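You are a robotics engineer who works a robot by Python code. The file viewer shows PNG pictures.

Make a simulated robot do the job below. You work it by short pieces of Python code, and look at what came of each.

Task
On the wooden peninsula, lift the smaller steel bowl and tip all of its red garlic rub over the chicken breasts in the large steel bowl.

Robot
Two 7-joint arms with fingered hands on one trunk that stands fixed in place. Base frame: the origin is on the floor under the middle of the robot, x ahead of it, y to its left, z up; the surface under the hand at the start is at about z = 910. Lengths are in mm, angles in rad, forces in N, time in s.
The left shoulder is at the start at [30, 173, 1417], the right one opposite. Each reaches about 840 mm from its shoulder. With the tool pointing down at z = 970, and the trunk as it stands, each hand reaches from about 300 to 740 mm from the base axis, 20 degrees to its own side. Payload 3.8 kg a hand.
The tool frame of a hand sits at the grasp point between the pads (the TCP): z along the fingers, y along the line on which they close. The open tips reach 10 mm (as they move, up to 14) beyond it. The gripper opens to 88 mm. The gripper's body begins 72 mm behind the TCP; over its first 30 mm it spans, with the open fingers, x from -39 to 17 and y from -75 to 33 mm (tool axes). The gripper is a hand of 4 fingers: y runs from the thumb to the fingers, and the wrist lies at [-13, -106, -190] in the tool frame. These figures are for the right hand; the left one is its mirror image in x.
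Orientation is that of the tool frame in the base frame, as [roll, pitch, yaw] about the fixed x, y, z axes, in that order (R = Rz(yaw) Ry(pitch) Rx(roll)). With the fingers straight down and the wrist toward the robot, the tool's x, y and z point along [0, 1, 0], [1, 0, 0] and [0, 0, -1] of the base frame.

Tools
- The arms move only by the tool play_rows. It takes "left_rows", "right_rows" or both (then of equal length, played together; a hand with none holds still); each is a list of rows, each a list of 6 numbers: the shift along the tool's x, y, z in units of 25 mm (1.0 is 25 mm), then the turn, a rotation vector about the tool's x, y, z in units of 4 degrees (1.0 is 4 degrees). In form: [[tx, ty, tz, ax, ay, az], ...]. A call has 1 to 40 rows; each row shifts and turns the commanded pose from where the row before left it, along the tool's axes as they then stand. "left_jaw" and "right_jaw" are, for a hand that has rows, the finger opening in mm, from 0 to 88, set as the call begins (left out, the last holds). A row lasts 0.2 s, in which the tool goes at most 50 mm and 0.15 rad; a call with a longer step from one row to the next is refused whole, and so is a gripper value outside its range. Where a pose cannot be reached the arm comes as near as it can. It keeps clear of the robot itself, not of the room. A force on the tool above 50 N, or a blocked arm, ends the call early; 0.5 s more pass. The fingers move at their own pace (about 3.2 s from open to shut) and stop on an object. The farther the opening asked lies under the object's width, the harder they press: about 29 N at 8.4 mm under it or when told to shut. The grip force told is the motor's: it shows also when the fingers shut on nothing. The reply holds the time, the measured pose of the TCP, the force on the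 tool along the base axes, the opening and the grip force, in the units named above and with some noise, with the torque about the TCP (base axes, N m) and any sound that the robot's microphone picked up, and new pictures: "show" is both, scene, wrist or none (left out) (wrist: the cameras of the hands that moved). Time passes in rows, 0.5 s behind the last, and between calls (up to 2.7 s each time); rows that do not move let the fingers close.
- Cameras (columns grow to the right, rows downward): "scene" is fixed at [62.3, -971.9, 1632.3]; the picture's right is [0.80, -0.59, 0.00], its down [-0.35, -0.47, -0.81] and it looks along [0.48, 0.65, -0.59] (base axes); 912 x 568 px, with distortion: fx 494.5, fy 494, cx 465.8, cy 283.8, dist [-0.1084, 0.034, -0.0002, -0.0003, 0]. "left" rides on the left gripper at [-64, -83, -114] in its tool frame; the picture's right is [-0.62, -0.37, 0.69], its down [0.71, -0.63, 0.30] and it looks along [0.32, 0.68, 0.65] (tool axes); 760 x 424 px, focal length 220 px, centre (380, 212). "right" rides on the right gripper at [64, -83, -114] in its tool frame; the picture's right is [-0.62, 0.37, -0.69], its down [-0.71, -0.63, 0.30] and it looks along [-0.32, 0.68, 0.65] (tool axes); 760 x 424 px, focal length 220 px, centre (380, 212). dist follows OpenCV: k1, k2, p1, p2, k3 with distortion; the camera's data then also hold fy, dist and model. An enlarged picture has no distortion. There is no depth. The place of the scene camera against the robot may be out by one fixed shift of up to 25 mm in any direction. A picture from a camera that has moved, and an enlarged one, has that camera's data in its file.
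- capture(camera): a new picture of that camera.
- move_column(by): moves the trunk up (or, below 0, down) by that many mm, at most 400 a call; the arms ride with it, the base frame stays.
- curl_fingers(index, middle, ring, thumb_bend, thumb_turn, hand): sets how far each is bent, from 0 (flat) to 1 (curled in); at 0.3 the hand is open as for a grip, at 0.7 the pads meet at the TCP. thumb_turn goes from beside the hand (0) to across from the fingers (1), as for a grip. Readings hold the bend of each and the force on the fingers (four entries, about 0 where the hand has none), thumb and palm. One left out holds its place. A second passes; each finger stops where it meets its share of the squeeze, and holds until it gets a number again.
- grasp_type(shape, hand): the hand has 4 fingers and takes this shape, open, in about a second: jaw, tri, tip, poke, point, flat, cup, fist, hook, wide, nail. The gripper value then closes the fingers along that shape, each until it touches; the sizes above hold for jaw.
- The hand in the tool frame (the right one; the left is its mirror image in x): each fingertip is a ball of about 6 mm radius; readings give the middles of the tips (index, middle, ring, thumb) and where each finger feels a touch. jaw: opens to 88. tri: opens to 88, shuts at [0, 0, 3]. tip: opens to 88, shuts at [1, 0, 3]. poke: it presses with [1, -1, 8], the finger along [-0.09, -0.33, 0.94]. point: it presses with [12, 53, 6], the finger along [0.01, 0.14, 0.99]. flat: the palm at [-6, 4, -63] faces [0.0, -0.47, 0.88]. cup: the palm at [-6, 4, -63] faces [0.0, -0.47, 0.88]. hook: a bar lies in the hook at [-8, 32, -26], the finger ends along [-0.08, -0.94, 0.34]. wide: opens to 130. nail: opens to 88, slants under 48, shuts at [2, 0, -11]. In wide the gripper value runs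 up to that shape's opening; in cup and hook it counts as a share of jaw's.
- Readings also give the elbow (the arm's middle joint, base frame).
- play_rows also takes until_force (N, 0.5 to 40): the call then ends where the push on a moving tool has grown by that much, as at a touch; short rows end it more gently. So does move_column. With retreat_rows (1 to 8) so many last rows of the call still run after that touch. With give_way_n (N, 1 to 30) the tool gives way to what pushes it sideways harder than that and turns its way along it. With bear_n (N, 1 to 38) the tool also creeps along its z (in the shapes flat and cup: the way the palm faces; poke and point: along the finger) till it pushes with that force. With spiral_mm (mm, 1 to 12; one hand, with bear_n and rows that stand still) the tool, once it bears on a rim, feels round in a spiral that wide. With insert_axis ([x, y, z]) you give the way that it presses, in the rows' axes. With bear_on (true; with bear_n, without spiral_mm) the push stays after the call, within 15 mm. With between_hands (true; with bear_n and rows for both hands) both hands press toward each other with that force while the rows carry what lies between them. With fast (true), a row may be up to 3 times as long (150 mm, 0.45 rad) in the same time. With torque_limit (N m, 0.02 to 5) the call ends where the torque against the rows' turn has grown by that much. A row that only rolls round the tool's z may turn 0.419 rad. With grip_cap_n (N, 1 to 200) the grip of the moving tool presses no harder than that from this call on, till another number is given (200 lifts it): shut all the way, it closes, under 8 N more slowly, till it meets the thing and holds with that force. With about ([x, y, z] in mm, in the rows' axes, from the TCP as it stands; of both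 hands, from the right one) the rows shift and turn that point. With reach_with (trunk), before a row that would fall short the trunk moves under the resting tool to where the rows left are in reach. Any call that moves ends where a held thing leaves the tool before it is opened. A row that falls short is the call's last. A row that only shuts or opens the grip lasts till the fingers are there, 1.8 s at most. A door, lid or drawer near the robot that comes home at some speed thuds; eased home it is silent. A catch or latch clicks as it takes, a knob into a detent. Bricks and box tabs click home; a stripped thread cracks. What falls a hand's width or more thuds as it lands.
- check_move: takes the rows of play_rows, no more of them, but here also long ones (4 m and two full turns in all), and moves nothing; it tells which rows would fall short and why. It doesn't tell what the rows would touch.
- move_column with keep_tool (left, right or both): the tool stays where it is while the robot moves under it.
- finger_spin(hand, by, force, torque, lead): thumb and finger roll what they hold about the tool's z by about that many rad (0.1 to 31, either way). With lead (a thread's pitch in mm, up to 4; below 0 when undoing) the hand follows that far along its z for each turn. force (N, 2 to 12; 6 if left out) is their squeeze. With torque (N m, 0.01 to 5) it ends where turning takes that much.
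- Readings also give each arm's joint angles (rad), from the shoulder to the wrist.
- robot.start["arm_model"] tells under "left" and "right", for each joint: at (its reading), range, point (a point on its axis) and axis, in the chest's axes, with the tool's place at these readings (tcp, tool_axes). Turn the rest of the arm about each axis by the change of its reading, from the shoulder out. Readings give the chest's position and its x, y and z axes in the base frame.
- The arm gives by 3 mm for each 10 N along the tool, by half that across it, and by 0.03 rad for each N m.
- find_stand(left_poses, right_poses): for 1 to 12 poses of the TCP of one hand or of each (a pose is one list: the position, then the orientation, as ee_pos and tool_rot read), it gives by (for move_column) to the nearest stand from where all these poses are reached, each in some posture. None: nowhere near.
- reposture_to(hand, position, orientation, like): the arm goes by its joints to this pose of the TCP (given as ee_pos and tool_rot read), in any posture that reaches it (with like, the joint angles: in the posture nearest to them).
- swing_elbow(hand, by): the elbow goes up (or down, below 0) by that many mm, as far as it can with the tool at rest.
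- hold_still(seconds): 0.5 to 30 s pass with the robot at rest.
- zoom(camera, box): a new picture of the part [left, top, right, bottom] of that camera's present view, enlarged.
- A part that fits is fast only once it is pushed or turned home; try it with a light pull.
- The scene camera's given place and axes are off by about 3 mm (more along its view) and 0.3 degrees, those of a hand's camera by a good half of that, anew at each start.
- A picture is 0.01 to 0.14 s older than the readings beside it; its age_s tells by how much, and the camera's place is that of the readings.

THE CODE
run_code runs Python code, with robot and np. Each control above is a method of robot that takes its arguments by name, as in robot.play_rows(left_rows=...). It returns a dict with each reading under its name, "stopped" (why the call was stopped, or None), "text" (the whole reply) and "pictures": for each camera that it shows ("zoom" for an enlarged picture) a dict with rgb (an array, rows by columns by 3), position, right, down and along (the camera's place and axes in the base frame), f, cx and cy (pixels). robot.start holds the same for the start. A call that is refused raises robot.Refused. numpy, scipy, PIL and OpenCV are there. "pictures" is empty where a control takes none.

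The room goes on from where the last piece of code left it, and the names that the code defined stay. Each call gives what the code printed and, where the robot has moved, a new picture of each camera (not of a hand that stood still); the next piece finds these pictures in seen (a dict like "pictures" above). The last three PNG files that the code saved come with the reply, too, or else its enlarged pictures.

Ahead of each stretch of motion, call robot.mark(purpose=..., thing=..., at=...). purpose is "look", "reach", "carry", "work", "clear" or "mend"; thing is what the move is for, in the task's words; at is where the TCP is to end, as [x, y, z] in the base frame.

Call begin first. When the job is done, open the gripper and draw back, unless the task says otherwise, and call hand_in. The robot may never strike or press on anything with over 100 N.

Request:
begin()

```text
The code runs in /workdir/runs/start0.
time: 0.0
left_ee_pos: [499.9, -85.6, 1280.7]
left_tool_rot: [-3.141, 0.0, 1.57]
left_ft_force: [-0.5, 0.0, -0.4]
left_wrist_torque: [-0.01, 0.01, -0.02]
left_finger_gap: 87.7
left_gripper_force: 0.0
left_shape: jaw
left_bend: [0.3, 0.3, 0.3, 0.3, 0.97]
left_finger forces: [0.1, 0.0, 0.0, 0.0, 0.1, 0.1]
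left_fingertips: [[-5.2, 49.4, 1.2], [8.4, 50.1, 3.1], [23.5, 49.9, -0.4], [0.6, -50.1, 0.5]]
left_joint angles: [-0.951, 0.857, -0.473, 1.792, -0.972, 0.349, 1.464]
left_elbow: [195.5, 45.6, 1663.2]
right_ee_pos: [328.6, -377.5, 1326.5]
right_tool_rot: [-3.141, 0.0, 1.571]
right_ft_force: [0.3, -0.6, -0.2]
right_wrist_torque: [0.0, -0.01, 0.0]
right_finger_gap: 87.7
right_gripper_force: 0.0
right_shape: jaw
right_bend: [0.3, 0.3, 0.3, 0.3, 0.97]
right_finger forces: [0.1, 0.0, 0.1, 0.1, 0.1, 0.2]
right_fingertips: [[4.4, 49.4, 2.4], [-8.8, 50.2, 2.6], [-24.1, 49.9, -0.2], [-0.3, -50.3, 0.6]]
right_joint angles: [0.375, -0.115, -0.325, 2.347, 0.639, 0.253, -1.398]
right_elbow: [23.5, -293.3, 1717.7]
trunk travel left (down, up): [-424.0, 166.0]
chest position: [-0.3, 0.6, 1417.0]
chest axes: [[1.0, 0.0002, -0.0002], [-0.0002, 1.0, 0.0001], [0.0002, -0.0001, 1.0]]
at 0 s; pictures: scene, right, left
```

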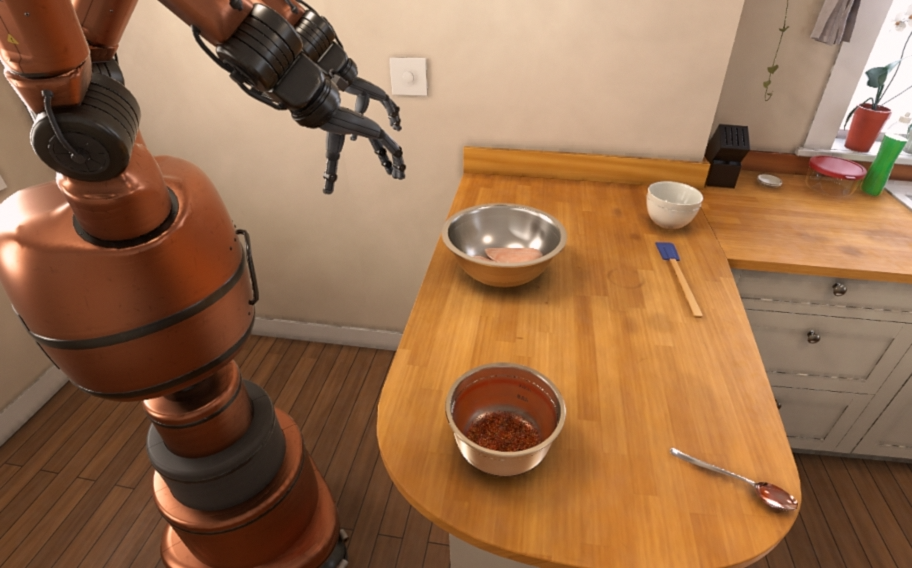

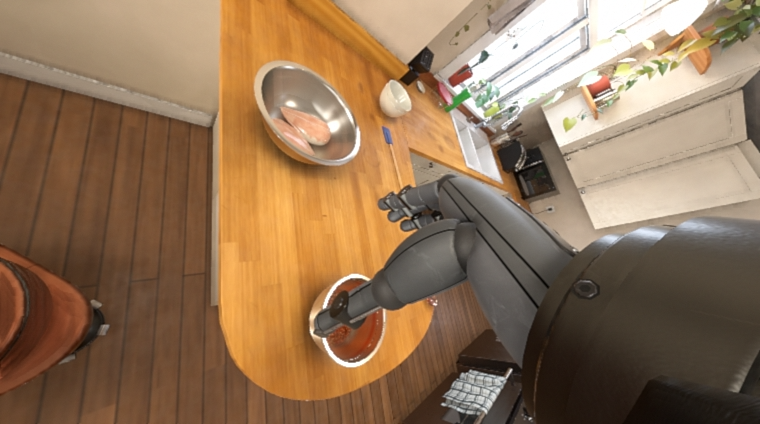

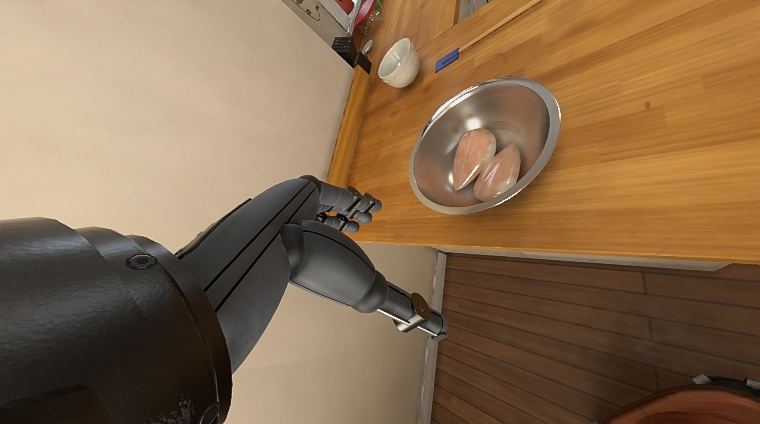

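```python
from PIL import Image
import cv2, json
s=robot.start
print(s.keys())
for k,v in s['pictures'].items():
    print(k,{a:b for a,b in v.items() if a!='rgb'})
print(s['arm_model'])
z1=robot.zoom(camera='scene',box=[430,345,590,490])
z2=robot.zoom(camera='scene',box=[425,180,585,310])
z3=robot.zoom(camera='right',box=[290,260,410,380])
for n,z in zip('abc',[z1,z2,z3]):
    p=z['pictures']['zoom']; print({a:b for a,b in p.items() if a!='rgb'},p['rgb'].shape)
    Image.fromarray(p['rgb']).save(n+'.png')
```

```text
dict_keys(['stopped', 'text', 'time', 'left_ee_pos', 'left_tool_rot', 'left_ft_force', 'left_wrist_torque', 'left_finger_gap', 'left_gripper_force', 'left_shape', 'left_bend', 'left_finger forces', 'left_fingertips', 'left_joint angles', 'left_elbow', 'right_ee_pos', 'right_tool_rot', 'right_ft_force', 'right_wrist_torque', 'right_finger_gap', 'right_gripper_force', 'right_shape', 'right_bend', 'right_finger forces', 'right_fingertips', 'right_joint angles', 'right_elbow', 'trunk travel left (down, up)', 'chest position', 'chest axes', 'pictures', 'arm_model'])
scene {'position': array([  62.3, -971.9, 1632.3]), 'right': array([ 0.8043, -0.5942,  0.    ]), 'down': array([-0.3488, -0.4722, -0.8096]), 'along': array([ 0.4811,  0.6511, -0.587 ]), 'f': 494.5, 'cx': 465.8, 'cy': 283.8, 'fy': 494.0, 'dist': array([-0.1084,  0.034 , -0.0002, -0.0003,  0.    ]), 'model': 'radial', 'age_s': 0.118}
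right {'position': array([ 245.4, -314.3, 1441.5]), 'right': array([ 0.3685, -0.62  ,  0.6927]), 'down': array([-0.629 , -0.715 , -0.3052]), 'along': array([ 0.6845, -0.3232, -0.6534]), 'f': 219.7, 'cx': 380.0, 'cy': 212.0, 'age_s': 0.13}
left {'position': array([ 416.3, -149.9, 1395.6]), 'right': array([-0.3681, -0.6199, -0.693 ]), 'down': array([-0.6297,  0.7145, -0.3047]), 'along': array([ 0.6841,  0.3243, -0.6534]), 'f': 219.7, 'cx': 380.0, 'cy': 212.0, 'age_s': 0.122}
{'left': {'at': [-0.95155, 0.85731, -0.47229, 1.7928, -0.97145, 0.34907, 1.4652], 'range': [[-2.25147, 2.25147], [-1.46608, 2.05949], [-2.56563, 2.56563], [0.03491, 2.56563], [-2.86234, 2.86234], [-2.00713, 2.00713], [-3.00197, 3.00197]], 'point': [[29.7, 119.4, -148.3], [29.7, 173.6, 0.2], [72.1, 139.4, 80.1], [196.3, 44.3, 246.7], [273.7, -3.7, 201.5], [394.0, -72.6, 54.2], [436.2, -72.6, -1.7]], 'axis': [[-0.0002, 0.343, 0.9393], [0.8144, 0.5452, -0.1989], [-0.4387, 0.3539, -0.826], [0.5524, 0.8312, 0.0627], [-0.5948, 0.3404, 0.7282], [0.7938, 0.1059, 0.5989], [-0.6023, 0.0003, 0.7983]], 'slides': [False, False, False, False, False, False, False], 'tcp': [500.1, -85.3, -135.6], 'tool_axes': [[-0.0002, 1.0, -0.0005], [1.0, 0.0002, 0.0006], [0.0006, -0.0005, -1.0]]}, 'right': {'at': [0.37612, -0.11554, -0.32376, 2.34694, 0.63949, 0.25237, -1.39871], 'range': [[-2.25147, 2.25147], [-1.46608, 2.05949], [-2.56563, 2.56563], [0.03491, 2.56563], [-2.86234, 2.86234], [-2.00713, 2.00713], [-3.00197, 3.00197]], 'point': [[29.7, -119.0, -148.3], [29.7, -173.2, 0.3], [19.3, -202.3, 92.0], [22.0, -292.9, 301.7], [96.9, -339.9, 251.6], [221.8, -389.7, 100.3], [263.9, -389.8, 44.4]], 'axis': [[0.0002, 0.3428, -0.9394], [0.3672, 0.8738, 0.3189], [-0.1074, -0.3007, 0.9477], [0.6421, 0.7068, 0.2971], [0.6169, -0.2463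, -0.7475], [0.7868, 0.1714, 0.5929], [0.6019, -0.0002, -0.7986]], 'slides': [False, False, False, False, False, False, False], 'tcp': [327.7, -377.2, -89.5], 'tool_axes': [[0.0, 1.0, -0.0003], [1.0, 0.0, 0.0], [0.0, -0.0003, -1.0]]}}
{'position': array([  62.3, -971.9, 1632.3]), 'right': array([ 0.8043, -0.5942,  0.    ]), 'down': array([-0.3488, -0.4722, -0.8096]), 'along': array([ 0.4811,  0.6511, -0.587 ]), 'f': 1880.1, 'cx': 283.0, 'cy': -233.7, 'age_s': 0.118} (572, 912, 3)
{'position': array([  62.3, -971.9, 1632.3]), 'right': array([ 0.8043, -0.5942,  0.    ]), 'down': array([-0.3488, -0.4722, -0.8096]), 'along': array([ 0.4811,  0.6511, -0.587 ]), 'f': 2150.9, 'cx': 282.9, 'cy': 456.8, 'age_s': 0.118} (572, 912, 3)
{'position': array([ 245.4, -314.3, 1441.5]), 'right': array([ 0.3685, -0.62  ,  0.6927]), 'down': array([-0.629 , -0.715 , -0.3052]), 'along': array([ 0.6845, -0.3232, -0.6534]), 'f': 776.1, 'cx': 486.0, 'cy': -169.6, 'age_s': 0.13} (424, 760, 3)
at 0 s; pictures: a.png, b.png, c.png
```

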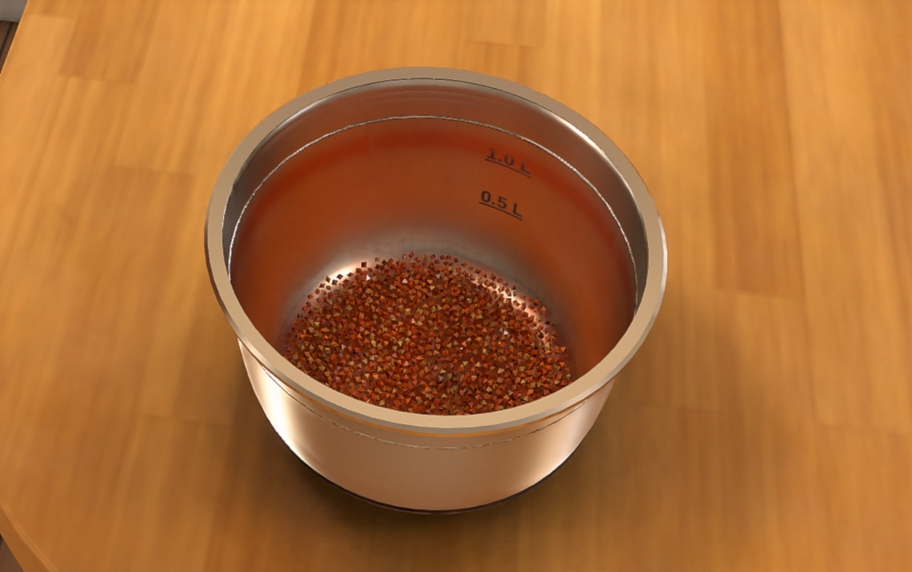

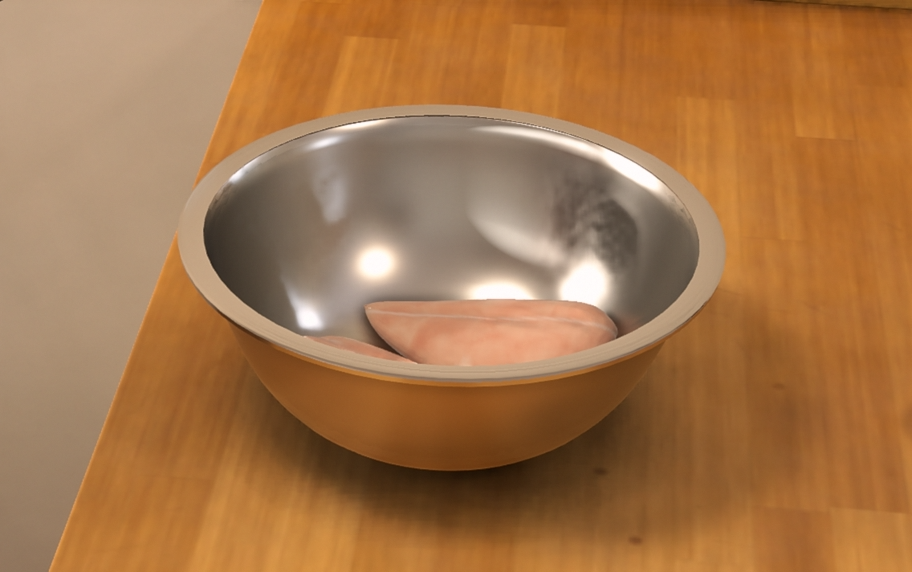

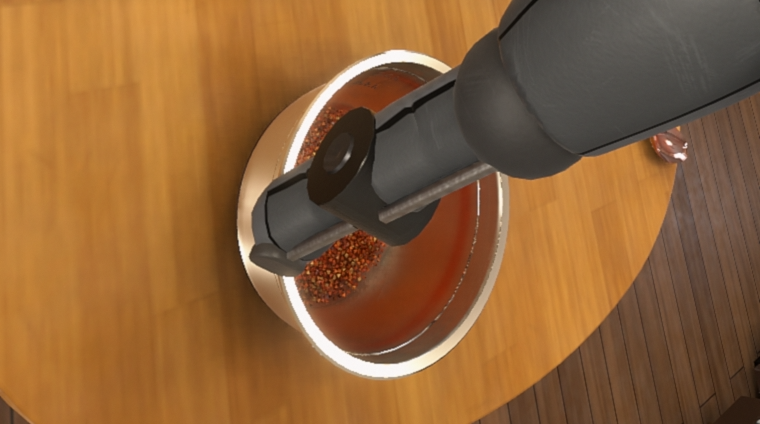

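```python
z4=robot.zoom(camera='right',box=[245,50,375,180])
z5=robot.zoom(camera='left',box=[400,65,570,225])
for n,z in zip('de',[z4,z5]):
    p=z['pictures']['zoom']; print({a:b for a,b in p.items() if a!='rgb'},p['rgb'].shape)
    Image.fromarray(p['rgb']).save(n+'.png')
```

```text
{'position': array([ 245.4, -314.3, 1441.5]), 'right': array([ 0.3685, -0.62  ,  0.6927]), 'down': array([-0.629 , -0.715 , -0.3052]), 'along': array([ 0.6845, -0.3232, -0.6534]), 'f': 716.4, 'cx': 608.3, 'cy': 528.4, 'age_s': 0.13} (424, 760, 3)
{'position': array([ 416.3, -149.9, 1395.6]), 'right': array([-0.3681, -0.6199, -0.693 ]), 'down': array([-0.6297,  0.7145, -0.3047]), 'along': array([ 0.6841,  0.3243, -0.6534]), 'f': 582.1, 'cx': 101.8, 'cy': 389.5, 'age_s': 0.122} (424, 760, 3)
at 0 s; pictures: d.png, e.png
```

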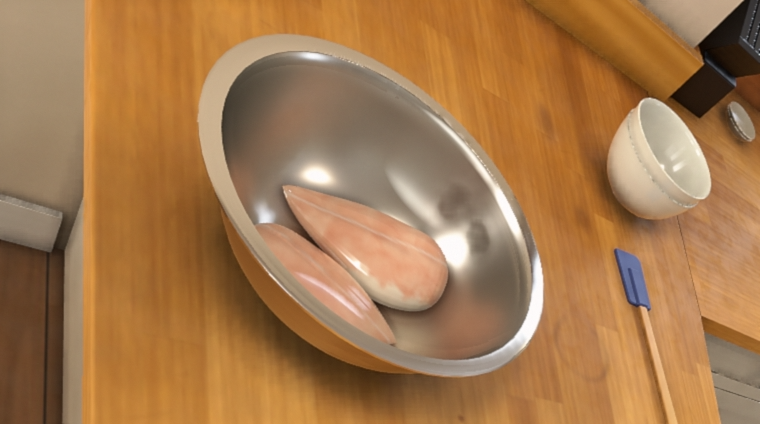

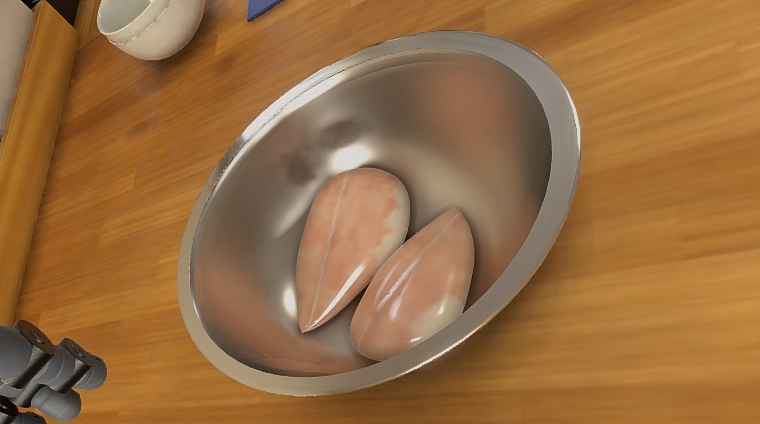

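```python
from scipy.optimize import least_squares
from scipy.spatial.transform import Rotation as Rot, Slerp
from PIL import ImageDraw
A,B,C,D,E=[z['pictures']['zoom'] for z in (z1,z2,z3,z4,z5)]
def ray(p,u,v):
    d=p['along']+p['right']*(u-p['cx'])/p['f']+p['down']*(v-p['cy'])/p['f']; return d/np.linalg.norm(d)
def onz(p,u,v,z,sh=0):
    d=ray(p,u,v);o=p['position']+sh; return o+d*(z-o[2])/d[2]
def proj(p,X,sh=0):
    d=np.atleast_2d(X)-p['position']-sh
    x=d@p['right']/(d@p['along']); y=d@p['down']/(d@p['along'])
    if 'dist' in p:
        r2=x*x+y*y; k=1+p['dist'][0]*r2+p['dist'][1]*r2*r2; x=x*k;y=y*k
    return np.c_[x*p['f']+p['cx'],y*p['f']+p['cy']]
ptA=[(205,240),(222,170),(300,95),(420,67),(540,92),(620,150),(667,255),(645,335),(560,408),(440,430),(320,404),(235,330)]
ptC=[(398,50),(350,66),(310,109),(285,167),(286,298),(318,350),(378,378),(440,357),(490,290),(509,205),(440,61)]
ptB=[(179,240),(210,172),(310,123),(440,105),(570,119),(680,172),(725,252),(690,315),(590,365),(460,381),(330,364),(220,311)]
ptD=[(199,115),(218,62),(282,34),(370,57),(460,122),(520,205),(543,290),(520,352),(450,376),(370,356),(290,295),(222,205)]
ptE=[(178,275),(203,193),(270,104),(360,50),(450,30),(545,60),(581,145),(555,240),(490,317),(400,374),(300,396),(210,362)]
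def res(x):
    sh=x[8:11]; r=[]
    for p,pts,c,s_ in [(A,ptA,x[:4],sh),(C,ptC,x[:4],0),(B,ptB,x[4:8],sh),(D,ptD,x[4:8],0),(E,ptE,x[4:8],0)]:
        for u,v in pts:
            r.append(np.linalg.norm(onz(p,u,v,c[2],s_)[:2]-c[:2])-c[3])
    r+=list(sh/15)
    return r
o=least_squares(res,[350,-650,1020,85,650,-200,1000,130,0,0,0]); print(o.x.round(1)); print(np.round(o.fun,1))
SB=o.x[:4].copy();LB=o.x[4:8].copy();SH=o.x[8:].copy()
def tri(obs):
    M=np.zeros((3,3));b=np.zeros(3)
    for p,u,v,s_ in obs:
        d=ray(p,u,v);P=np.eye(3)-np.outer(d,d);M+=P;b+=P@(p['position']+s_)
    X=np.linalg.solve(M,b); return X.round(1),[ (proj(p,X,s_)[0]-[u,v]).round(1) for p,u,v,s_ in obs]
print('tip1',tri([(B,365,306,SH),(D,284,186,0),(E,303,332,0)]))
print('tip2',tri([(D,394,343,0),(E,459,207,0)]))
for uv in [(350,235),(365,170),(415,290),(375,358),(400,245)]:
    print(uv,onz(E,*uv,945).round())
print('base near', onz(A,435,514,910,SH), onz(A,435,511,914,SH))
```

```text
[ 411.6 -603.6 1022.3   90.3  737.  -212.6 1030.4  145.6    8.7    8.
  -27.1]
[ 0.2  0.   0.1 -0.1 -0.  -0.5  0.1 -0.4 -0.2 -0.3  1.5  0.5  1.   0.4
 -1.  -1.5  0.4  0.2 -0.2 -0.7 -0.8  0.9  0.5 -1.  -1.4 -3.  -0.4  3.5
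  0.7 -1.  -2.1 -1.2 -0.1  1.   0.6 -0.7 -1.1  0.   1.   3.7  2.8  1.4
 -0.1  0.9  3.7  0.4 -0.  -0.7 -4.3  0.2 -2.2 -1.8 -1.  -0.6  0.5 -0.1
  0.2  1.5  1.1  0.6  0.5 -1.8]
tip1 (array([ 747.2, -129.7,  936.5]), [array([-0. ,  0.1]), array([-1.8, -0.2]), array([-0.4, -1.5])])
tip2 (array([ 727.7, -283.1,  929.4]), [array([-0.6,  0. ]), array([-0.2, -0.5])])
(350, 235) [ 777. -217.  945.]
(365, 170) [ 816. -269.  945.]
(415, 290) [ 691. -211.  945.]
(375, 358) [ 672. -152.  945.]
(400, 245) [ 731. -232.  945.]
base near [ 382.63125036 -646.29952208  910.        ] [ 381.70319547 -647.10371141  914.        ]
at 0 s; pictures: none, as the robot has not moved
```

```python
def circ(c,r=None,z=None,n=90):
    t=np.linspace(0,2*np.pi,n,endpoint=False); r=c[3] if r is None else r; z=c[2] if z is None else z
    return np.c_[c[0]+r*np.cos(t),c[1]+r*np.sin(t),np.full(n,z)]
def overlay(p,sets,name,sh=0,sc=1):
    im=Image.fromarray(p['rgb']); im=im.resize((int(im.width*sc),int(im.height*sc)),Image.LANCZOS); d=ImageDraw.Draw(im)
    for X,col in sets:
        for u,v in proj(p,X,sh)*sc: d.ellipse([u-1,v-1,u+1,v+1],fill=col)
    if name: im.save(name)
    return im
overlay(C,[(circ(SB),'lime'),(circ(SB,80,960),'cyan'),(circ(SB,55,910),'blue')],'a.png',0,1.5)
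overlay(D,[(circ(LB),'lime')],'b.png',0,1.5)
overlay(E,[(circ(LB),'lime')],'c.png',0,1.5)
```

```text
at 0 s; pictures: a.png, b.png, c.png
```

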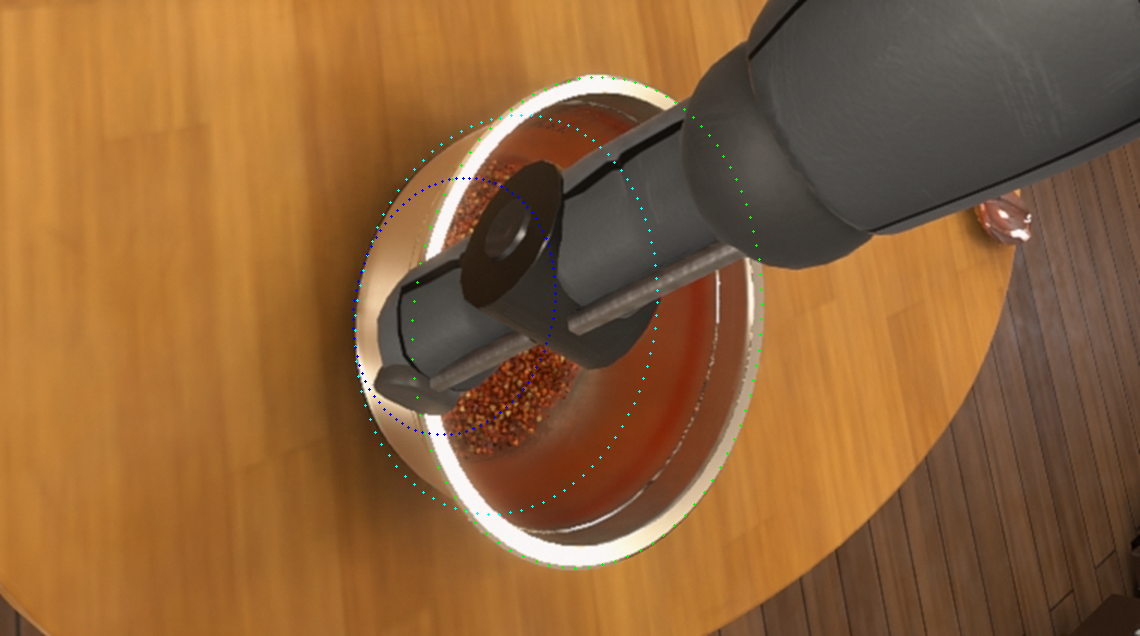

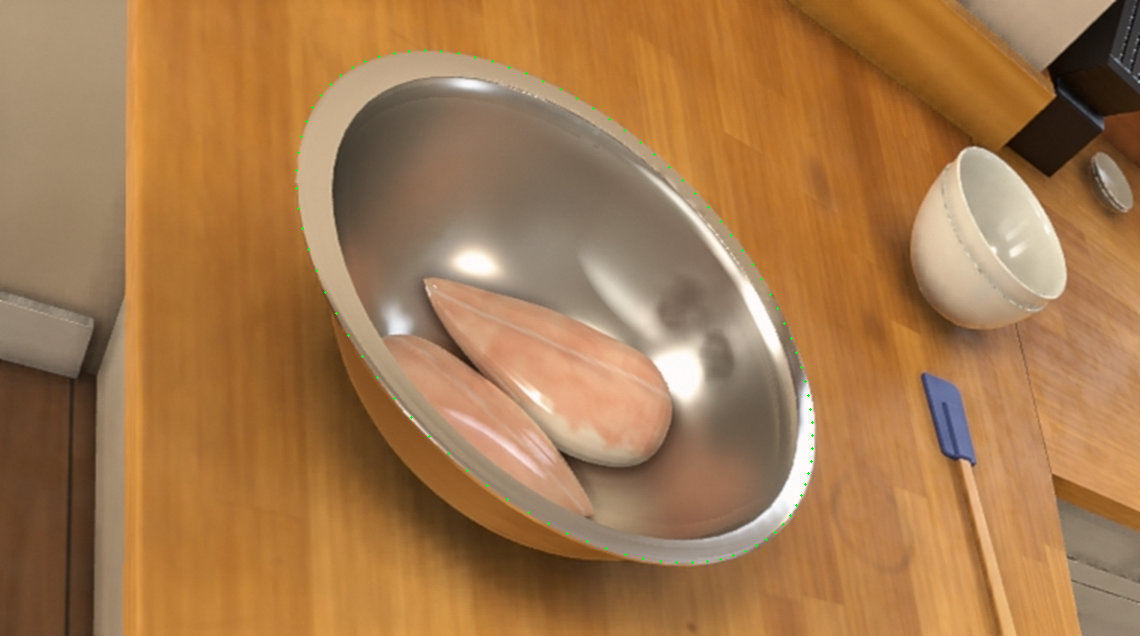

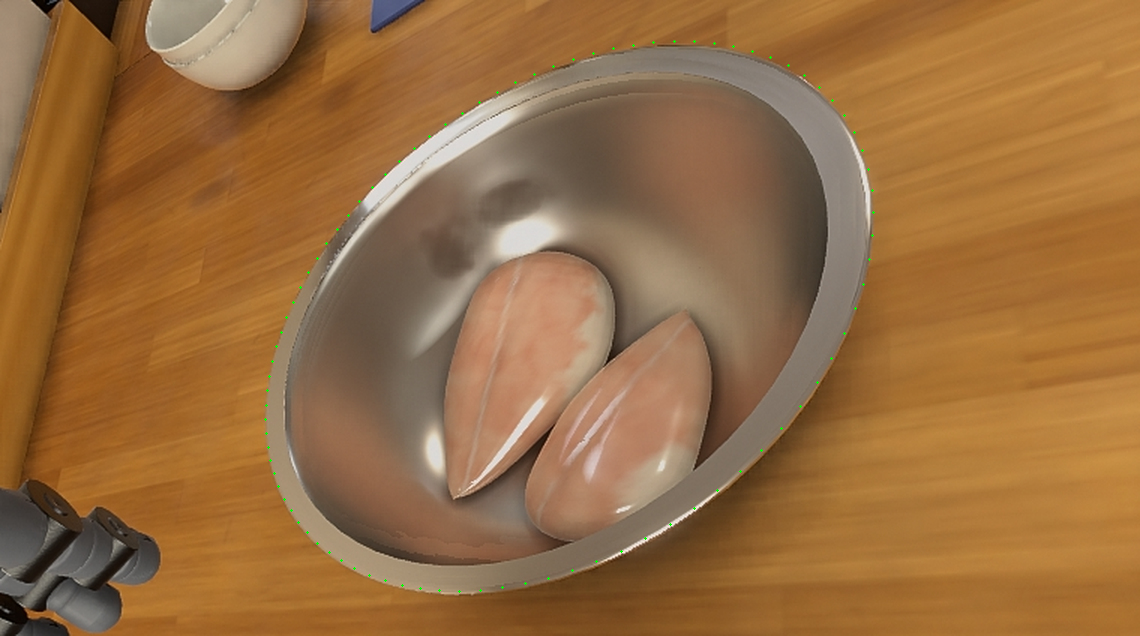

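```python
z6=robot.zoom(camera='scene',box=[200,0,440,200]); P6=z6['pictures']['zoom']
def pose(r,h='right'): return np.array(r[h+'_ee_pos']),Rot.from_euler('xyz',r[h+'_tool_rot']).as_matrix()
p0,R0=pose(s); pl,Rl=pose(s,'left')
tips=p0+np.array(s['right_fingertips'])@R0.T; tipsl=pl+np.array(s['left_fingertips'])@Rl.T
ax=p0+np.array([[0,0,-k] for k in range(0,80,10)]+[[-13,-106,-190],[64,-83,-114]])@R0.T
overlay(P6,[(tips,'lime'),(tipsl,'red'),(ax,'blue')],'a.png',SH,1.6)
overlay(A,[(circ(SB),'lime'),(circ(SB,82.5),'lime'),(circ(SB,80,1003),'cyan'),(circ(SB,72,945),'yellow'),(circ(SB,52,910),'blue')],'b.png',SH,1.3)
```

```text
at 0 s; pictures: a.png, b.png
```

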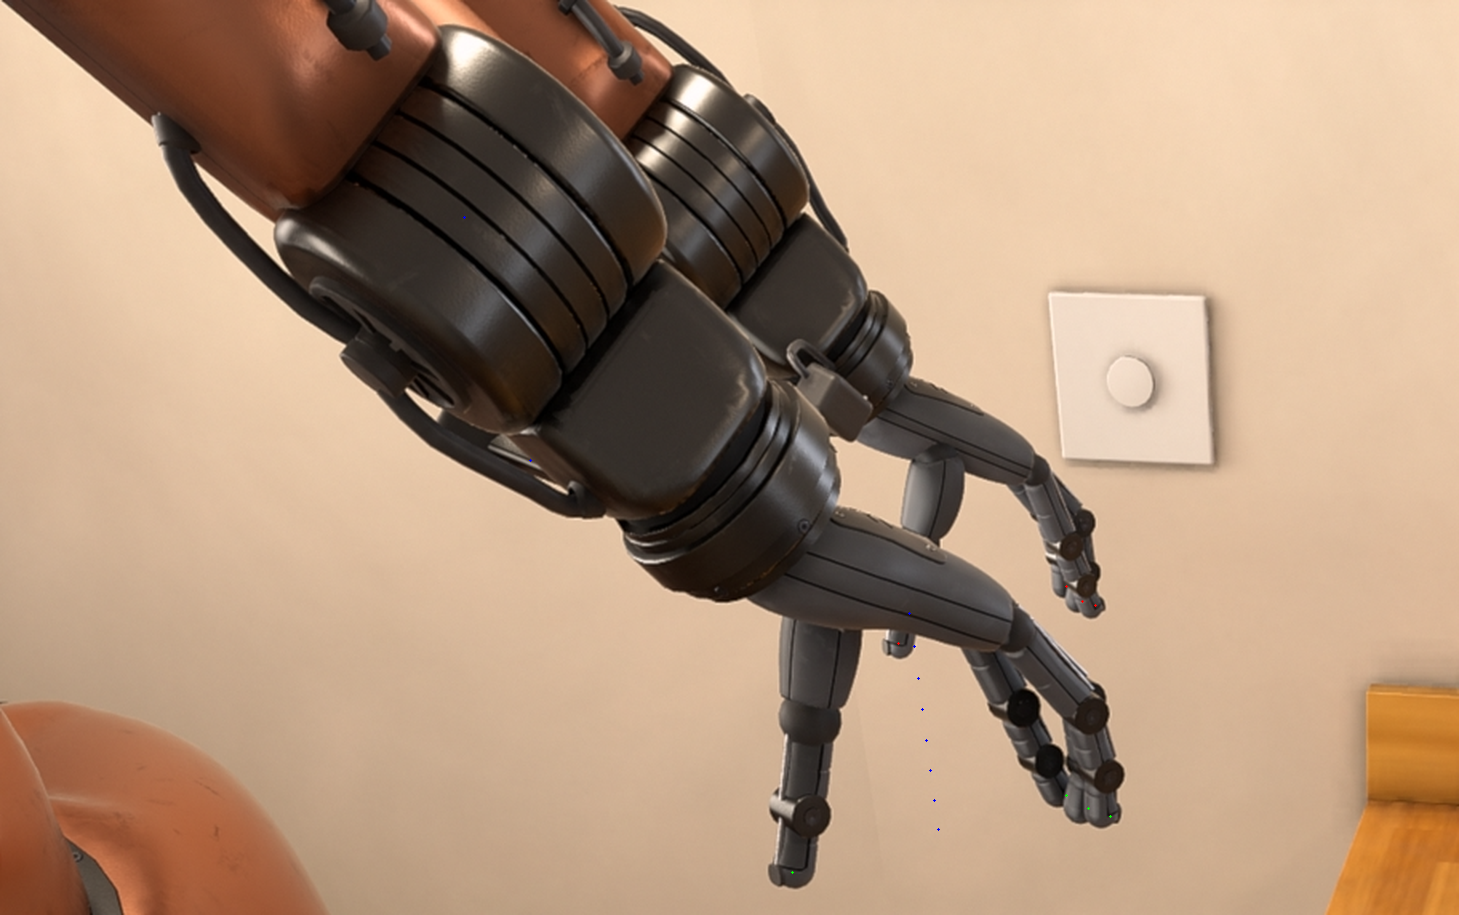

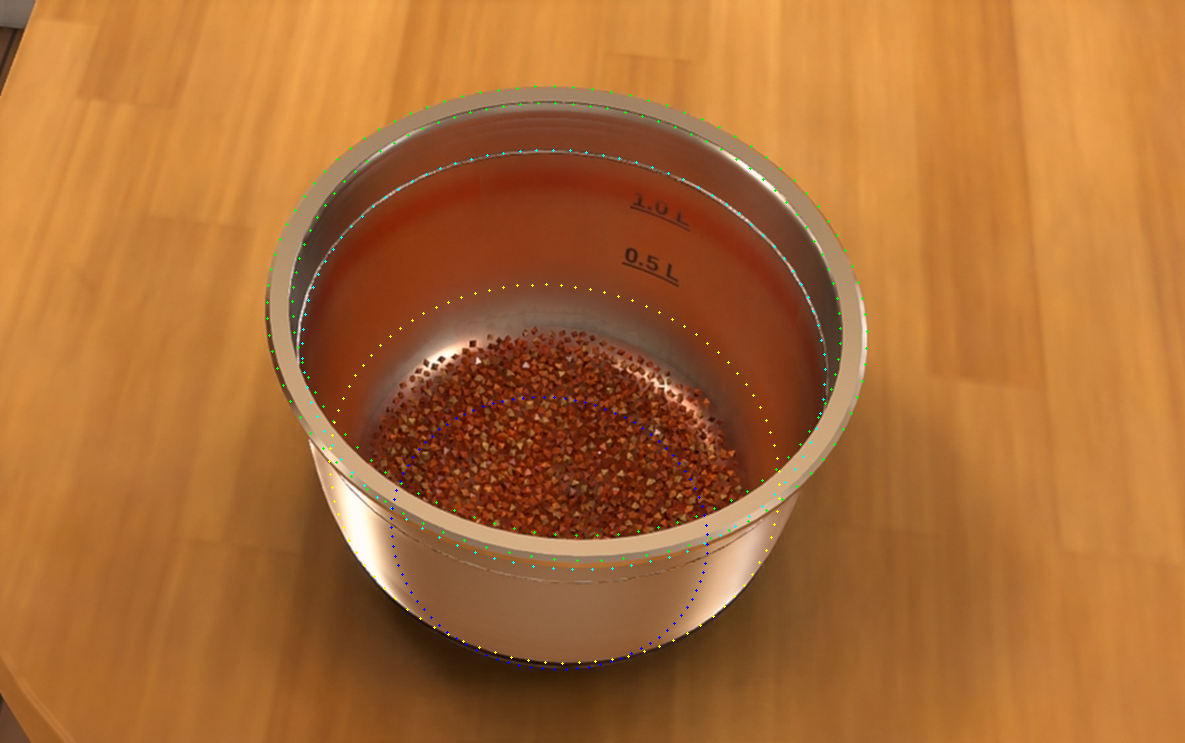

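```python
Z=np.array([0,0,1.]); rad=np.radians
def uvec(a): return np.array([np.cos(rad(a)),np.sin(rad(a)),0])
def Rtool(a,h):
    u=uvec(a);h=rad(h); y=np.cos(h)*u-np.sin(h)*Z; z=-np.sin(h)*u-np.cos(h)*Z
    return np.c_[np.cross(y,z),y,z]
def torows(start,poses):
    p,R=start; rows=[]
    for q,Q in poses:
        rows.append(list(R.T@(q-p)/25)+list(Rot.from_matrix(R.T@Q).as_rotvec()/rad(4))); p,R=q,Q
    return [[float(x) for x in r] for r in rows]
def ease(t): return t*t*(3-2*t)
def line(a,b,n,e=ease):
    w=Rot.from_matrix(a[1].T@b[1]).as_rotvec()
    return [(a[0]+(b[0]-a[0])*e(t),a[1]@Rot.from_rotvec(w*e(t)).as_matrix()) for t in np.arange(1,n+1)/n]
def stats(rows):
    r=np.array(rows); return len(r),round(np.linalg.norm(r[:,:3],axis=1).max()*25,1),round(np.linalg.norm(r[:,3:],axis=1).max()*rad(4),3)
AM=s['arm_model']['right']; CH=np.array(s['chest position'])
def fk(q):
    R=np.eye(3);t=np.zeros(3);pts=[];axs=[]
    for i in range(7):
        a=np.array(AM['axis'][i]);c=np.array(AM['point'][i]); pts.append(R@c+t+CH);axs.append(R@a)
        Q=Rot.from_rotvec(a*(q[i]-AM['at'][i])).as_matrix(); t=R@(c-Q@c)+t;R=R@Q
    return R@np.array(AM['tcp'])+t+CH,R@np.array(AM['tool_axes']).T,np.array(pts),np.array(axs)
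RG=np.array(AM['range'])
def ik(q,P):
    q=np.array(q,float)
    for _ in range(40):
        p,R,pts,axs=fk(q); e=np.r_[(P[0]-p)/300,Rot.from_matrix(P[1]@R.T).as_rotvec()]
        if np.linalg.norm(e)<1e-4:break
        J=np.r_[np.cross(axs,p-pts).T/300,axs.T]; q=np.clip(q+J.T@np.linalg.solve(J@J.T+1e-3*np.eye(6),e),RG[:,0],RG[:,1])
    return q,np.linalg.norm(e)
AL=-75;GA=15
Rg=Rtool(AL,-GA); pg=np.r_[SB[:2],SB[2]-55]-75.5*uvec(AL)+9*Rg[:,0]
ppre=np.r_[SB[:2],SB[2]+30]-86*uvec(AL)+9*Rg[:,0]
print(pg,ppre)
# bowl frame: origin rim centre, x toward the side opposite the grasp
Rb0=Rot.from_euler('z',AL,degrees=True).as_matrix(); pb0=SB[:3].copy()
rel=(Rb0.T@(pg-pb0),Rb0.T@Rg)
def pourpose(lip,az,th,beta,rel):
    Rb=Rot.from_euler('ZYZ',[az,th,-beta],degrees=True).as_matrix()
    pb=np.array(lip,float)-Rb@(90*uvec(beta)); return pb+Rb@rel[0],Rb@rel[1]
W=np.array([-13,-106,-190.]);SHO=np.array([30,-173,1417.])
app=line((p0,R0),(ppre,Rg),16)+line((ppre,Rg),(pg,Rg),6)
q=np.array(s['right_joint angles'])
for P in app:q,e=ik(q,P)
print(q.round(2),e,fk(q)[2].round())
print(robot.check_move(right_rows=torows((p0,R0),app))['text'],stats(torows((p0,R0),app)))
for beta in (0,-20,-35,-50,-70):
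  for az in (-110,-135,-160):
    print(beta,az,[(th,int(np.linalg.norm(P[0]+P[1]@W-SHO)),int((P[0]+P[1]@W)[2])) for th,lip in[(70,(675,-235,1075)),(85,(715,-220,1060)),(100,(745,-205,1050)),(120,(745,-205,1050)),(140,(745,-205,1050))] for P in [pourpose(lip,az,th,beta,rel)]])
```

```text
[ 400.70628897 -528.36651874  967.29645942] [ 397.988689   -518.22429756 1052.29645942]
[-0.09  2.03 -1.41  1.6   2.86  0.28 -0.97] 9.200335301824285e-05 [[  29. -118. 1269.]
 [  29. -173. 1417.]
 [ 116. -150. 1380.]
 [ 318. -129. 1276.]
 [ 350. -206. 1218.]
 [ 349. -385. 1123.]
 [ 364. -439. 1080.]]
every row is in reach
right fingertips at the last pose, as now bent (base frame): [[417.0, -573.0, 979.0], [404.0, -578.0, 978.0], [390.0, -581.0, 981.0], [388.0, -482.0, 954.0]] (22, np.float64(29.5), np.float64(0.124))
0 -110 [(70, 647, 1407), (85, 666, 1384), (100, 685, 1344), (120, 694, 1274), (140, 726, 1176)]
0 -135 [(70, 653, 1407), (85, 638, 1384), (100, 622, 1344), (120, 592, 1274), (140, 602, 1176)]
0 -160 [(70, 658, 1407), (85, 619, 1384), (100, 578, 1344), (120, 515, 1274), (140, 505, 1176)]
-20 -110 [(70, 572, 1393), (85, 591, 1369), (100, 610, 1329), (120, 621, 1260), (140, 656, 1166)]
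-20 -135 [(70, 593, 1393), (85, 578, 1369), (100, 562, 1329), (120, 532, 1260), (140, 545, 1166)]
-20 -160 [(70, 625, 1393), (85, 589, 1369), (100, 551, 1329), (120, 489, 1260), (140, 482, 1166)]
-35 -110 [(70, 521, 1366), (85, 543, 1341), (100, 565, 1301), (120, 578, 1236), (140, 614, 1148)]
-35 -135 [(70, 552, 1366), (85, 541, 1341), (100, 530, 1301), (120, 505, 1236), (140, 520, 1148)]
-35 -160 [(70, 603, 1366), (85, 574, 1341), (100, 545, 1301), (120, 493, 1236), (140, 491, 1148)]
-50 -110 [(70, 482, 1328), (85, 508, 1300), (100, 534, 1261), (120, 550, 1201), (140, 586, 1122)]
-50 -135 [(70, 519, 1328), (85, 516, 1300), (100, 515, 1261), (120, 498, 1201), (140, 517, 1122)]
-50 -160 [(70, 585, 1328), (85, 568, 1300), (100, 552, 1261), (120, 514, 1201), (140, 520, 1122)]
-70 -110 [(70, 457, 1263), (85, 492, 1232), (100, 525, 1193), (120, 545, 1141), (140, 578, 1077)]
-70 -135 [(70, 494, 1263), (85, 508, 1232), (100, 523, 1193), (120, 521, 1141), (140, 546, 1077)]
-70 -160 [(70, 570, 1263), (85, 575, 1232), (100, 580, 1193), (120, 566, 1141), (140, 582, 1077)]
at 0 s; pictures: scene
```

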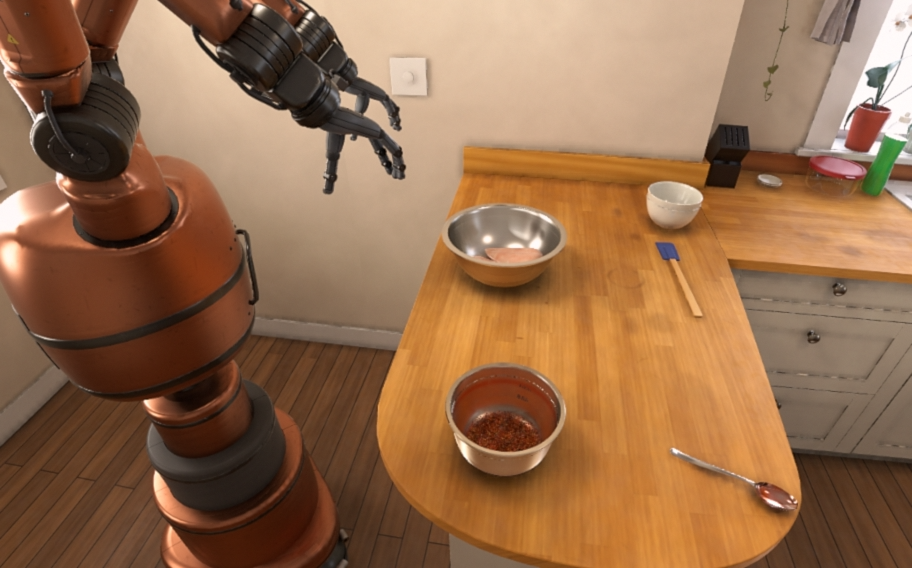

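```python
def setup(AL,GA):
    Rg=Rtool(AL,-GA); pg=np.r_[SB[:2],SB[2]-55]-75.5*uvec(AL)+9*Rg[:,0]
    ppre=np.r_[SB[:2],SB[2]+30]-86*uvec(AL)+9*Rg[:,0]
    Rb0=Rot.from_euler('z',AL,degrees=True).as_matrix()
    return Rg,pg,ppre,(Rb0.T@(pg-SB[:3]),Rb0.T@Rg)
for AL in (-50,-75):
  Rg,pg,ppre,rel=setup(AL,12)
  for beta,az in [(-20,-135),(-35,-135),(-60,-135),(-10,-150)]:
    ps=[(ppre,Rg),(pg,Rg),(pg+100*Z,Rg)]+[pourpose(lip,a,th,beta,rel) for th,a,lip in[(25,(az+AL+beta)/2,(540,-470,1130)),(50,az,(630,-300,1110)),(70,az,(675,-245,1075)),(85,az,(715,-220,1060)),(100,az,(745,-205,1050)),(120,az,(745,-205,1050)),(150,az,(745,-205,1050))]]
    ps=ps+ps[-2:0:-1]
    print(AL,beta,az,robot.check_move(right_rows=torows((p0,R0),ps))['text'])
```

```text
-50 -20 -135 right hand would fall short: row 5, 6, 7, 8, 9, 10, 11, 12, 13, 14, 15, 16 (row 5: joint 1, 2 at its end (1 is at the shoulder); short by 199.0 mm and 0.698 rad; another posture of the arm reaches the last pose; with reach_with the robot looks for a place from which the rows are in reach)
right fingertips at the last pose, as now bent (base frame): [[405.0, -574.0, 976.0], [395.0, -584.0, 975.0], [383.0, -592.0, 978.0], [338.0, -503.0, 956.0]]
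-50 -35 -135 right hand would fall short: row 5, 6, 7, 8, 9, 10, 11, 12, 13, 14, 15, 16 (row 5: joint 1, 2 at its end (1 is at the shoulder); short by 160.0 mm and 0.489 rad; another posture of the arm reaches the last pose; with reach_with the robot looks for a place from which the rows are in reach)
right fingertips at the last pose, as now bent (base frame): [[404.0, -574.0, 976.0], [395.0, -584.0, 976.0], [383.0, -592.0, 978.0], [338.0, -503.0, 957.0]]
-50 -60 -135 right hand would fall short: row 5, 6, 7, 8, 9, 10, 11, 12, 13, 14, 15, 16 (row 5: joint 1, 2 at its end (1 is at the shoulder); short by 98.0 mm and 0.244 rad; another posture of the arm reaches the last pose; with reach_with the robot looks for a place from which the rows are in reach)
right fingertips at the last pose, as now bent (base frame): [[404.0, -574.0, 976.0], [394.0, -584.0, 975.0], [383.0, -592.0, 978.0], [338.0, -503.0, 956.0]]
-50 -10 -150 right hand would fall short: row 4, 5, 6, 7, 8, 9, 10, 12, 13, 14, 15, 16 (row 4: joint 1, 2 at its end (1 is at the shoulder); short by 38.0 mm and 0.105 rad; another posture of the arm reaches the last pose; with reach_with the robot looks for a place from which the rows are in reach)
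right fingertips at the last pose, as now bent (base frame): [[404.0, -574.0, 976.0], [394.0, -584.0, 975.0], [383.0, -592.0, 978.0], [338.0, -502.0, 957.0]]
-75 -20 -135 right hand would fall short: row 4, 5, 6, 7, 8, 9, 10, 11, 12, 13, 14, 15, 16, 17 (row 4: joint 1, 2 at its end (1 is at the shoulder); short by 52.0 mm and 0.105 rad; another posture of the arm reaches the last pose; with reach_with the robot looks for a place from which the rows are in reach)
right fingertips at the last pose, as now bent (base frame): [[418.0, -574.0, 976.0], [404.0, -579.0, 975.0], [391.0, -582.0, 978.0], [388.0, -481.0, 956.0]]
-75 -35 -135 right hand would fall short: row 4, 5, 6, 7, 8, 9, 10, 11, 12, 13, 14, 15, 16 (row 4: joint 1, 2 at its end (1 is at the shoulder); short by 25.0 mm and 0.035 rad; another posture of the arm reaches the last pose; with reach_with the robot looks for a place from which the rows are in reach)
right fingertips at the last pose, as now bent (base frame): [[418.0, -574.0, 976.0], [404.0, -579.0, 976.0], [391.0, -582.0, 978.0], [388.0, -481.0, 957.0]]
-75 -60 -135 right hand would fall short: row 5, 6, 7, 8, 9, 10, 11, 12, 13, 14, 15, 16 (row 5: joint 1, 2 at its end (1 is at the shoulder); short by 145.0 mm and 0.349 rad; another posture of the arm reaches the last pose; with reach_with the robot looks for a place from which the rows are in reach)
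right fingertips at the last pose, as now bent (base frame): [[417.0, -574.0, 976.0], [404.0, -578.0, 975.0], [391.0, -581.0, 978.0], [388.0, -481.0, 956.0]]
-75 -10 -150 right hand would fall short: row 4, 5, 6, 7, 8, 9, 10, 12, 13, 14, 15, 16, 17 (row 4: joint 1, 2 at its end (1 is at the shoulder); short by 93.0 mm and 0.209 rad; another posture of the arm reaches the last pose; with reach_with the robot looks for a place from which the rows are in reach)
right fingertips at the last pose, as now bent (base frame): [[418.0, -574.0, 976.0], [404.0, -578.0, 975.0], [391.0, -581.0, 978.0], [388.0, -481.0, 957.0]]
at 0 s; pictures: scene
```

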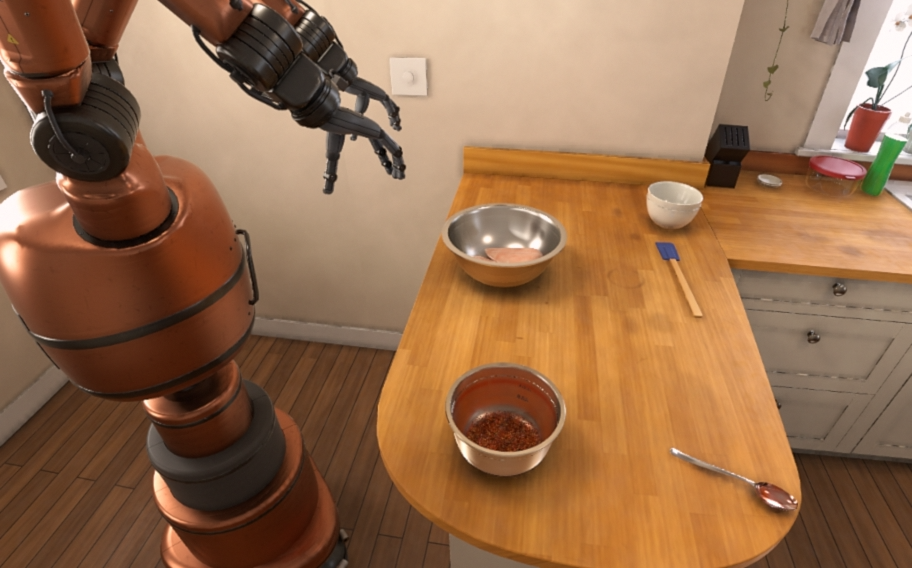

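```python
rng=np.random.default_rng(0)
def sols(P,n=60):
    out=[]
    for _ in range(n):
        q,e=ik(rng.uniform(RG[:,0],RG[:,1])*0.8,P)
        if e<1e-3: out.append(q)
    return out
Rg,pg,ppre,rel=setup(-50,12)
for name,P in [('grasp',(pg,Rg)),('p70',pourpose((675,-245,1075),-135,70,-25,rel)),('p135',pourpose((745,-205,1050),-135,135,-25,rel))]:
    print(name)
    for q in sorted([q for q in sols(P,50) if q[1]>0],key=lambda q:q[0]): print(q.round(2),fk(q)[2][3].round())
for AL in (-30,-50):
  Rg,pg,ppre,rel=setup(AL,12)
  for via in [(400,-420,1270),(430,-450,1230),(420,-400,1200)]:
    beta,az=-25,-135
    ps=[(np.array(via,float),Rtool(-12,-3)),(ppre,Rg),(pg,Rg),(pg+100*Z,Rg)]+[pourpose(lip,a,th,beta,rel) for th,a,lip in[(25,(az+AL+beta)/2,(540,-470,1130)),(50,az,(630,-300,1110)),(70,az,(675,-245,1075)),(85,az,(715,-220,1060)),(100,az,(745,-205,1050)),(120,az,(745,-205,1050)),(150,az,(745,-205,1050))]]
    ps=ps+ps[-2:1:-1]
    print(AL,via,robot.check_move(right_rows=torows((p0,R0),ps))['text'].split('\n')[0][:200])
```

```text
grasp
[ 0.06  2.06 -1.46  1.72 -0.05 -0.88  1.68] [ 310. -169. 1254.]
[ 0.06  2.06 -1.46  1.72 -0.05 -0.88  1.68] [ 310. -169. 1254.]
[ 0.06  2.02 -1.43  1.72 -0.05 -0.88  1.63] [ 315. -173. 1263.]
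[ 0.07  1.97 -1.39  1.72 -0.05 -0.88  1.56] [ 320. -181. 1274.]
[ 0.08  1.94 -1.36  1.72 -0.05 -0.87  1.51] [ 324. -186. 1282.]
[ 0.45  1.32 -0.67  1.72  0.01 -0.86  0.48] [ 307. -340. 1411.]
[ 0.74  1.18 -0.29  1.72  0.03 -0.86  0.04] [ 252. -408. 1429.]
[ 0.91  1.15 -0.08  1.72  0.04 -0.87 -0.18] [ 217. -437. 1426.]
[ 1.1   1.16  0.16  1.72  0.05 -0.88 -0.42] [ 175. -462. 1415.]
[ 1.18  1.17  0.26  1.72  0.05 -0.88 -0.53] [ 157. -471. 1407.]
[ 1.31  1.22  0.43  1.72  0.06 -0.89 -0.71] [ 125. -481. 1391.]
[ 1.62  1.46  0.88  1.72  0.06 -0.91 -1.24] [  39. -482. 1319.]
[ 1.74  1.63  1.07  1.72  0.05 -0.93 -1.52] [   6. -463. 1274.]
[ 1.77  1.68  1.13  1.72  0.05 -0.93 -1.6 ] [  -2. -455. 1260.]
[ 1.88  2.05  1.46  1.72  0.03 -0.95 -2.11] [ -23. -385. 1177.]
p70
[-0.45  1.64 -1.59  1.02 -1.44 -0.96 -1.69] [ 334.  -62. 1434.]
[-0.45  1.7  -1.69  1.02  1.8   1.02  1.46] [ 333.  -59. 1420.]
[-0.44  1.51 -1.34  1.02  1.46  0.82  1.45] [ 336.  -77. 1465.]
[-0.4   1.39 -1.09  1.02  1.19  0.69  1.5 ] [ 337.  -98. 1489.]
[-0.32  1.97 -2.31  1.02  2.3   1.31  1.63] [ 328.  -70. 1344.]
[-0.19  1.19 -0.49  1.02  0.31  0.47  1.91] [ 338. -164. 1517.]
[ 0.19  1.16  0.33  1.02 -0.96  0.6   2.61] [ 335. -249. 1494.]
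[ 0.37  1.27  0.77  1.02  1.71 -0.8  -0.41] [ 332. -282. 1455.]
[ 0.37  1.27  0.79  1.02  1.7  -0.81 -0.4 ] [ 332. -283. 1453.]
[ 0.41  1.95  2.24  1.02  0.44 -1.46 -0.78] [ 323. -231. 1292.]
[ 0.44  1.91  2.15  1.02 -2.63  1.44  2.39] [ 323. -240. 1297.]
[ 0.46  1.39  1.08  1.02  1.43 -0.97 -0.41] [ 330. -295. 1418.]
[ 0.47  1.39  1.1   1.02  1.42 -0.98 -0.41] [ 330. -295. 1416.]
[ 0.5   1.77  1.83  1.02 -2.36  1.34  2.53] [ 324. -270. 1324.]
[ 0.51  1.74  1.78  1.02  0.83 -1.32 -0.59] [ 325. -274. 1330.]
[ 0.51  1.73  1.76  1.02 -2.3   1.31  2.56] [ 325. -276. 1331.]
[ 0.51  1.73  1.75  1.02 -2.29  1.3   2.57] [ 325. -277. 1333.]
p135
[-0.18  1.95 -1.53  1.3   0.18 -1.56 -2.33] [ 330. -114. 1312.]
[-0.18  2.02 -1.63  1.3  -2.86  1.54  0.89] [ 322. -109. 1294.]
[-0.18  2.02 -1.63  1.3  -2.86  1.54  0.89] [ 322. -109. 1294.]
[-0.18  2.04 -1.67  1.3  -2.83  1.54  0.92] [ 320. -108. 1288.]
[-0.09  1.61 -1.06  1.3   2.86  1.54  0.45] [ 352. -165. 1387.]
[-0.03  1.53 -0.92  1.3  -0.41 -1.51 -2.8 ] [ 353. -187. 1403.]
[ 0.04  1.45 -0.77  1.3  -0.54 -1.45 -2.9 ] [ 351. -211. 1417.]
[ 0.05  1.44 -0.75  1.3  -0.56 -1.45 -2.91] [ 351. -215. 1418.]
[ 0.13  1.38 -0.59  1.3   2.46  1.38  0.14] [ 346. -242. 1428.]
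[ 0.45  1.27 -0.06  1.3   2.1   1.12 -0.1 ] [ 316. -324. 1427.]
[ 0.45  1.27 -0.05  1.3   2.1   1.11 -0.1 ] [ 316. -325. 1427.]
[ 0.83  1.38  0.59  1.3  -1.47 -0.72  2.88] [ 261. -395. 1371.]
[ 0.97  1.5   0.86  1.3  -1.72 -0.52  2.89] [ 235. -409. 1332.]
[ 1.13  1.81  1.35  1.3  -2.86 -0.22 -2.7 ] [ 195. -394. 1247.]
[1.13 1.83 1.37 1.3  0.19 0.22 0.52] [ 193. -392. 1243.]
[ 1.14  1.9   1.47  1.3   2.86 -0.22 -2.25] [ 188. -381. 1226.]
[ 1.15  1.96  1.55  1.3  -0.61  0.25  1.15] [ 185. -372. 1214.]
-30 (400, -420, 1270) right hand would fall short: row 11 (row 11: joint 2, 5 at its end (1 is at the shoulder); short by 23.0 mm and 0.14 rad; another posture of the arm reaches the last pose; with reach_with the robot lo
-30 (430, -450, 1230) right hand would fall short: row 11 (row 11: joint 2, 5 at its end (1 is at the shoulder); short by 23.0 mm and 0.14 rad; another posture of the arm reaches the last pose; with reach_with the robot lo
-30 (420, -400, 1200) right hand would fall short: row 11 (row 11: joint 2, 5 at its end (1 is at the shoulder); short by 23.0 mm and 0.14 rad; another posture of the arm reaches the last pose; with reach_with the robot lo
-50 (400, -420, 1270) right hand would fall short: row 11 (row 11: joint 2, 5 at its end (1 is at the shoulder); short by 23.0 mm and 0.14 rad; another posture of the arm reaches the last pose; with reach_with the robot lo
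-50 (430, -450, 1230) every row is in reach
-50 (420, -400, 1200) right hand would fall short: row 11 (row 11: joint 2, 5 at its end (1 is at the shoulder); short by 23.0 mm and 0.14 rad; another posture of the arm reaches the last pose; with reach_with the robot lo
at 0 s; pictures: scene
```

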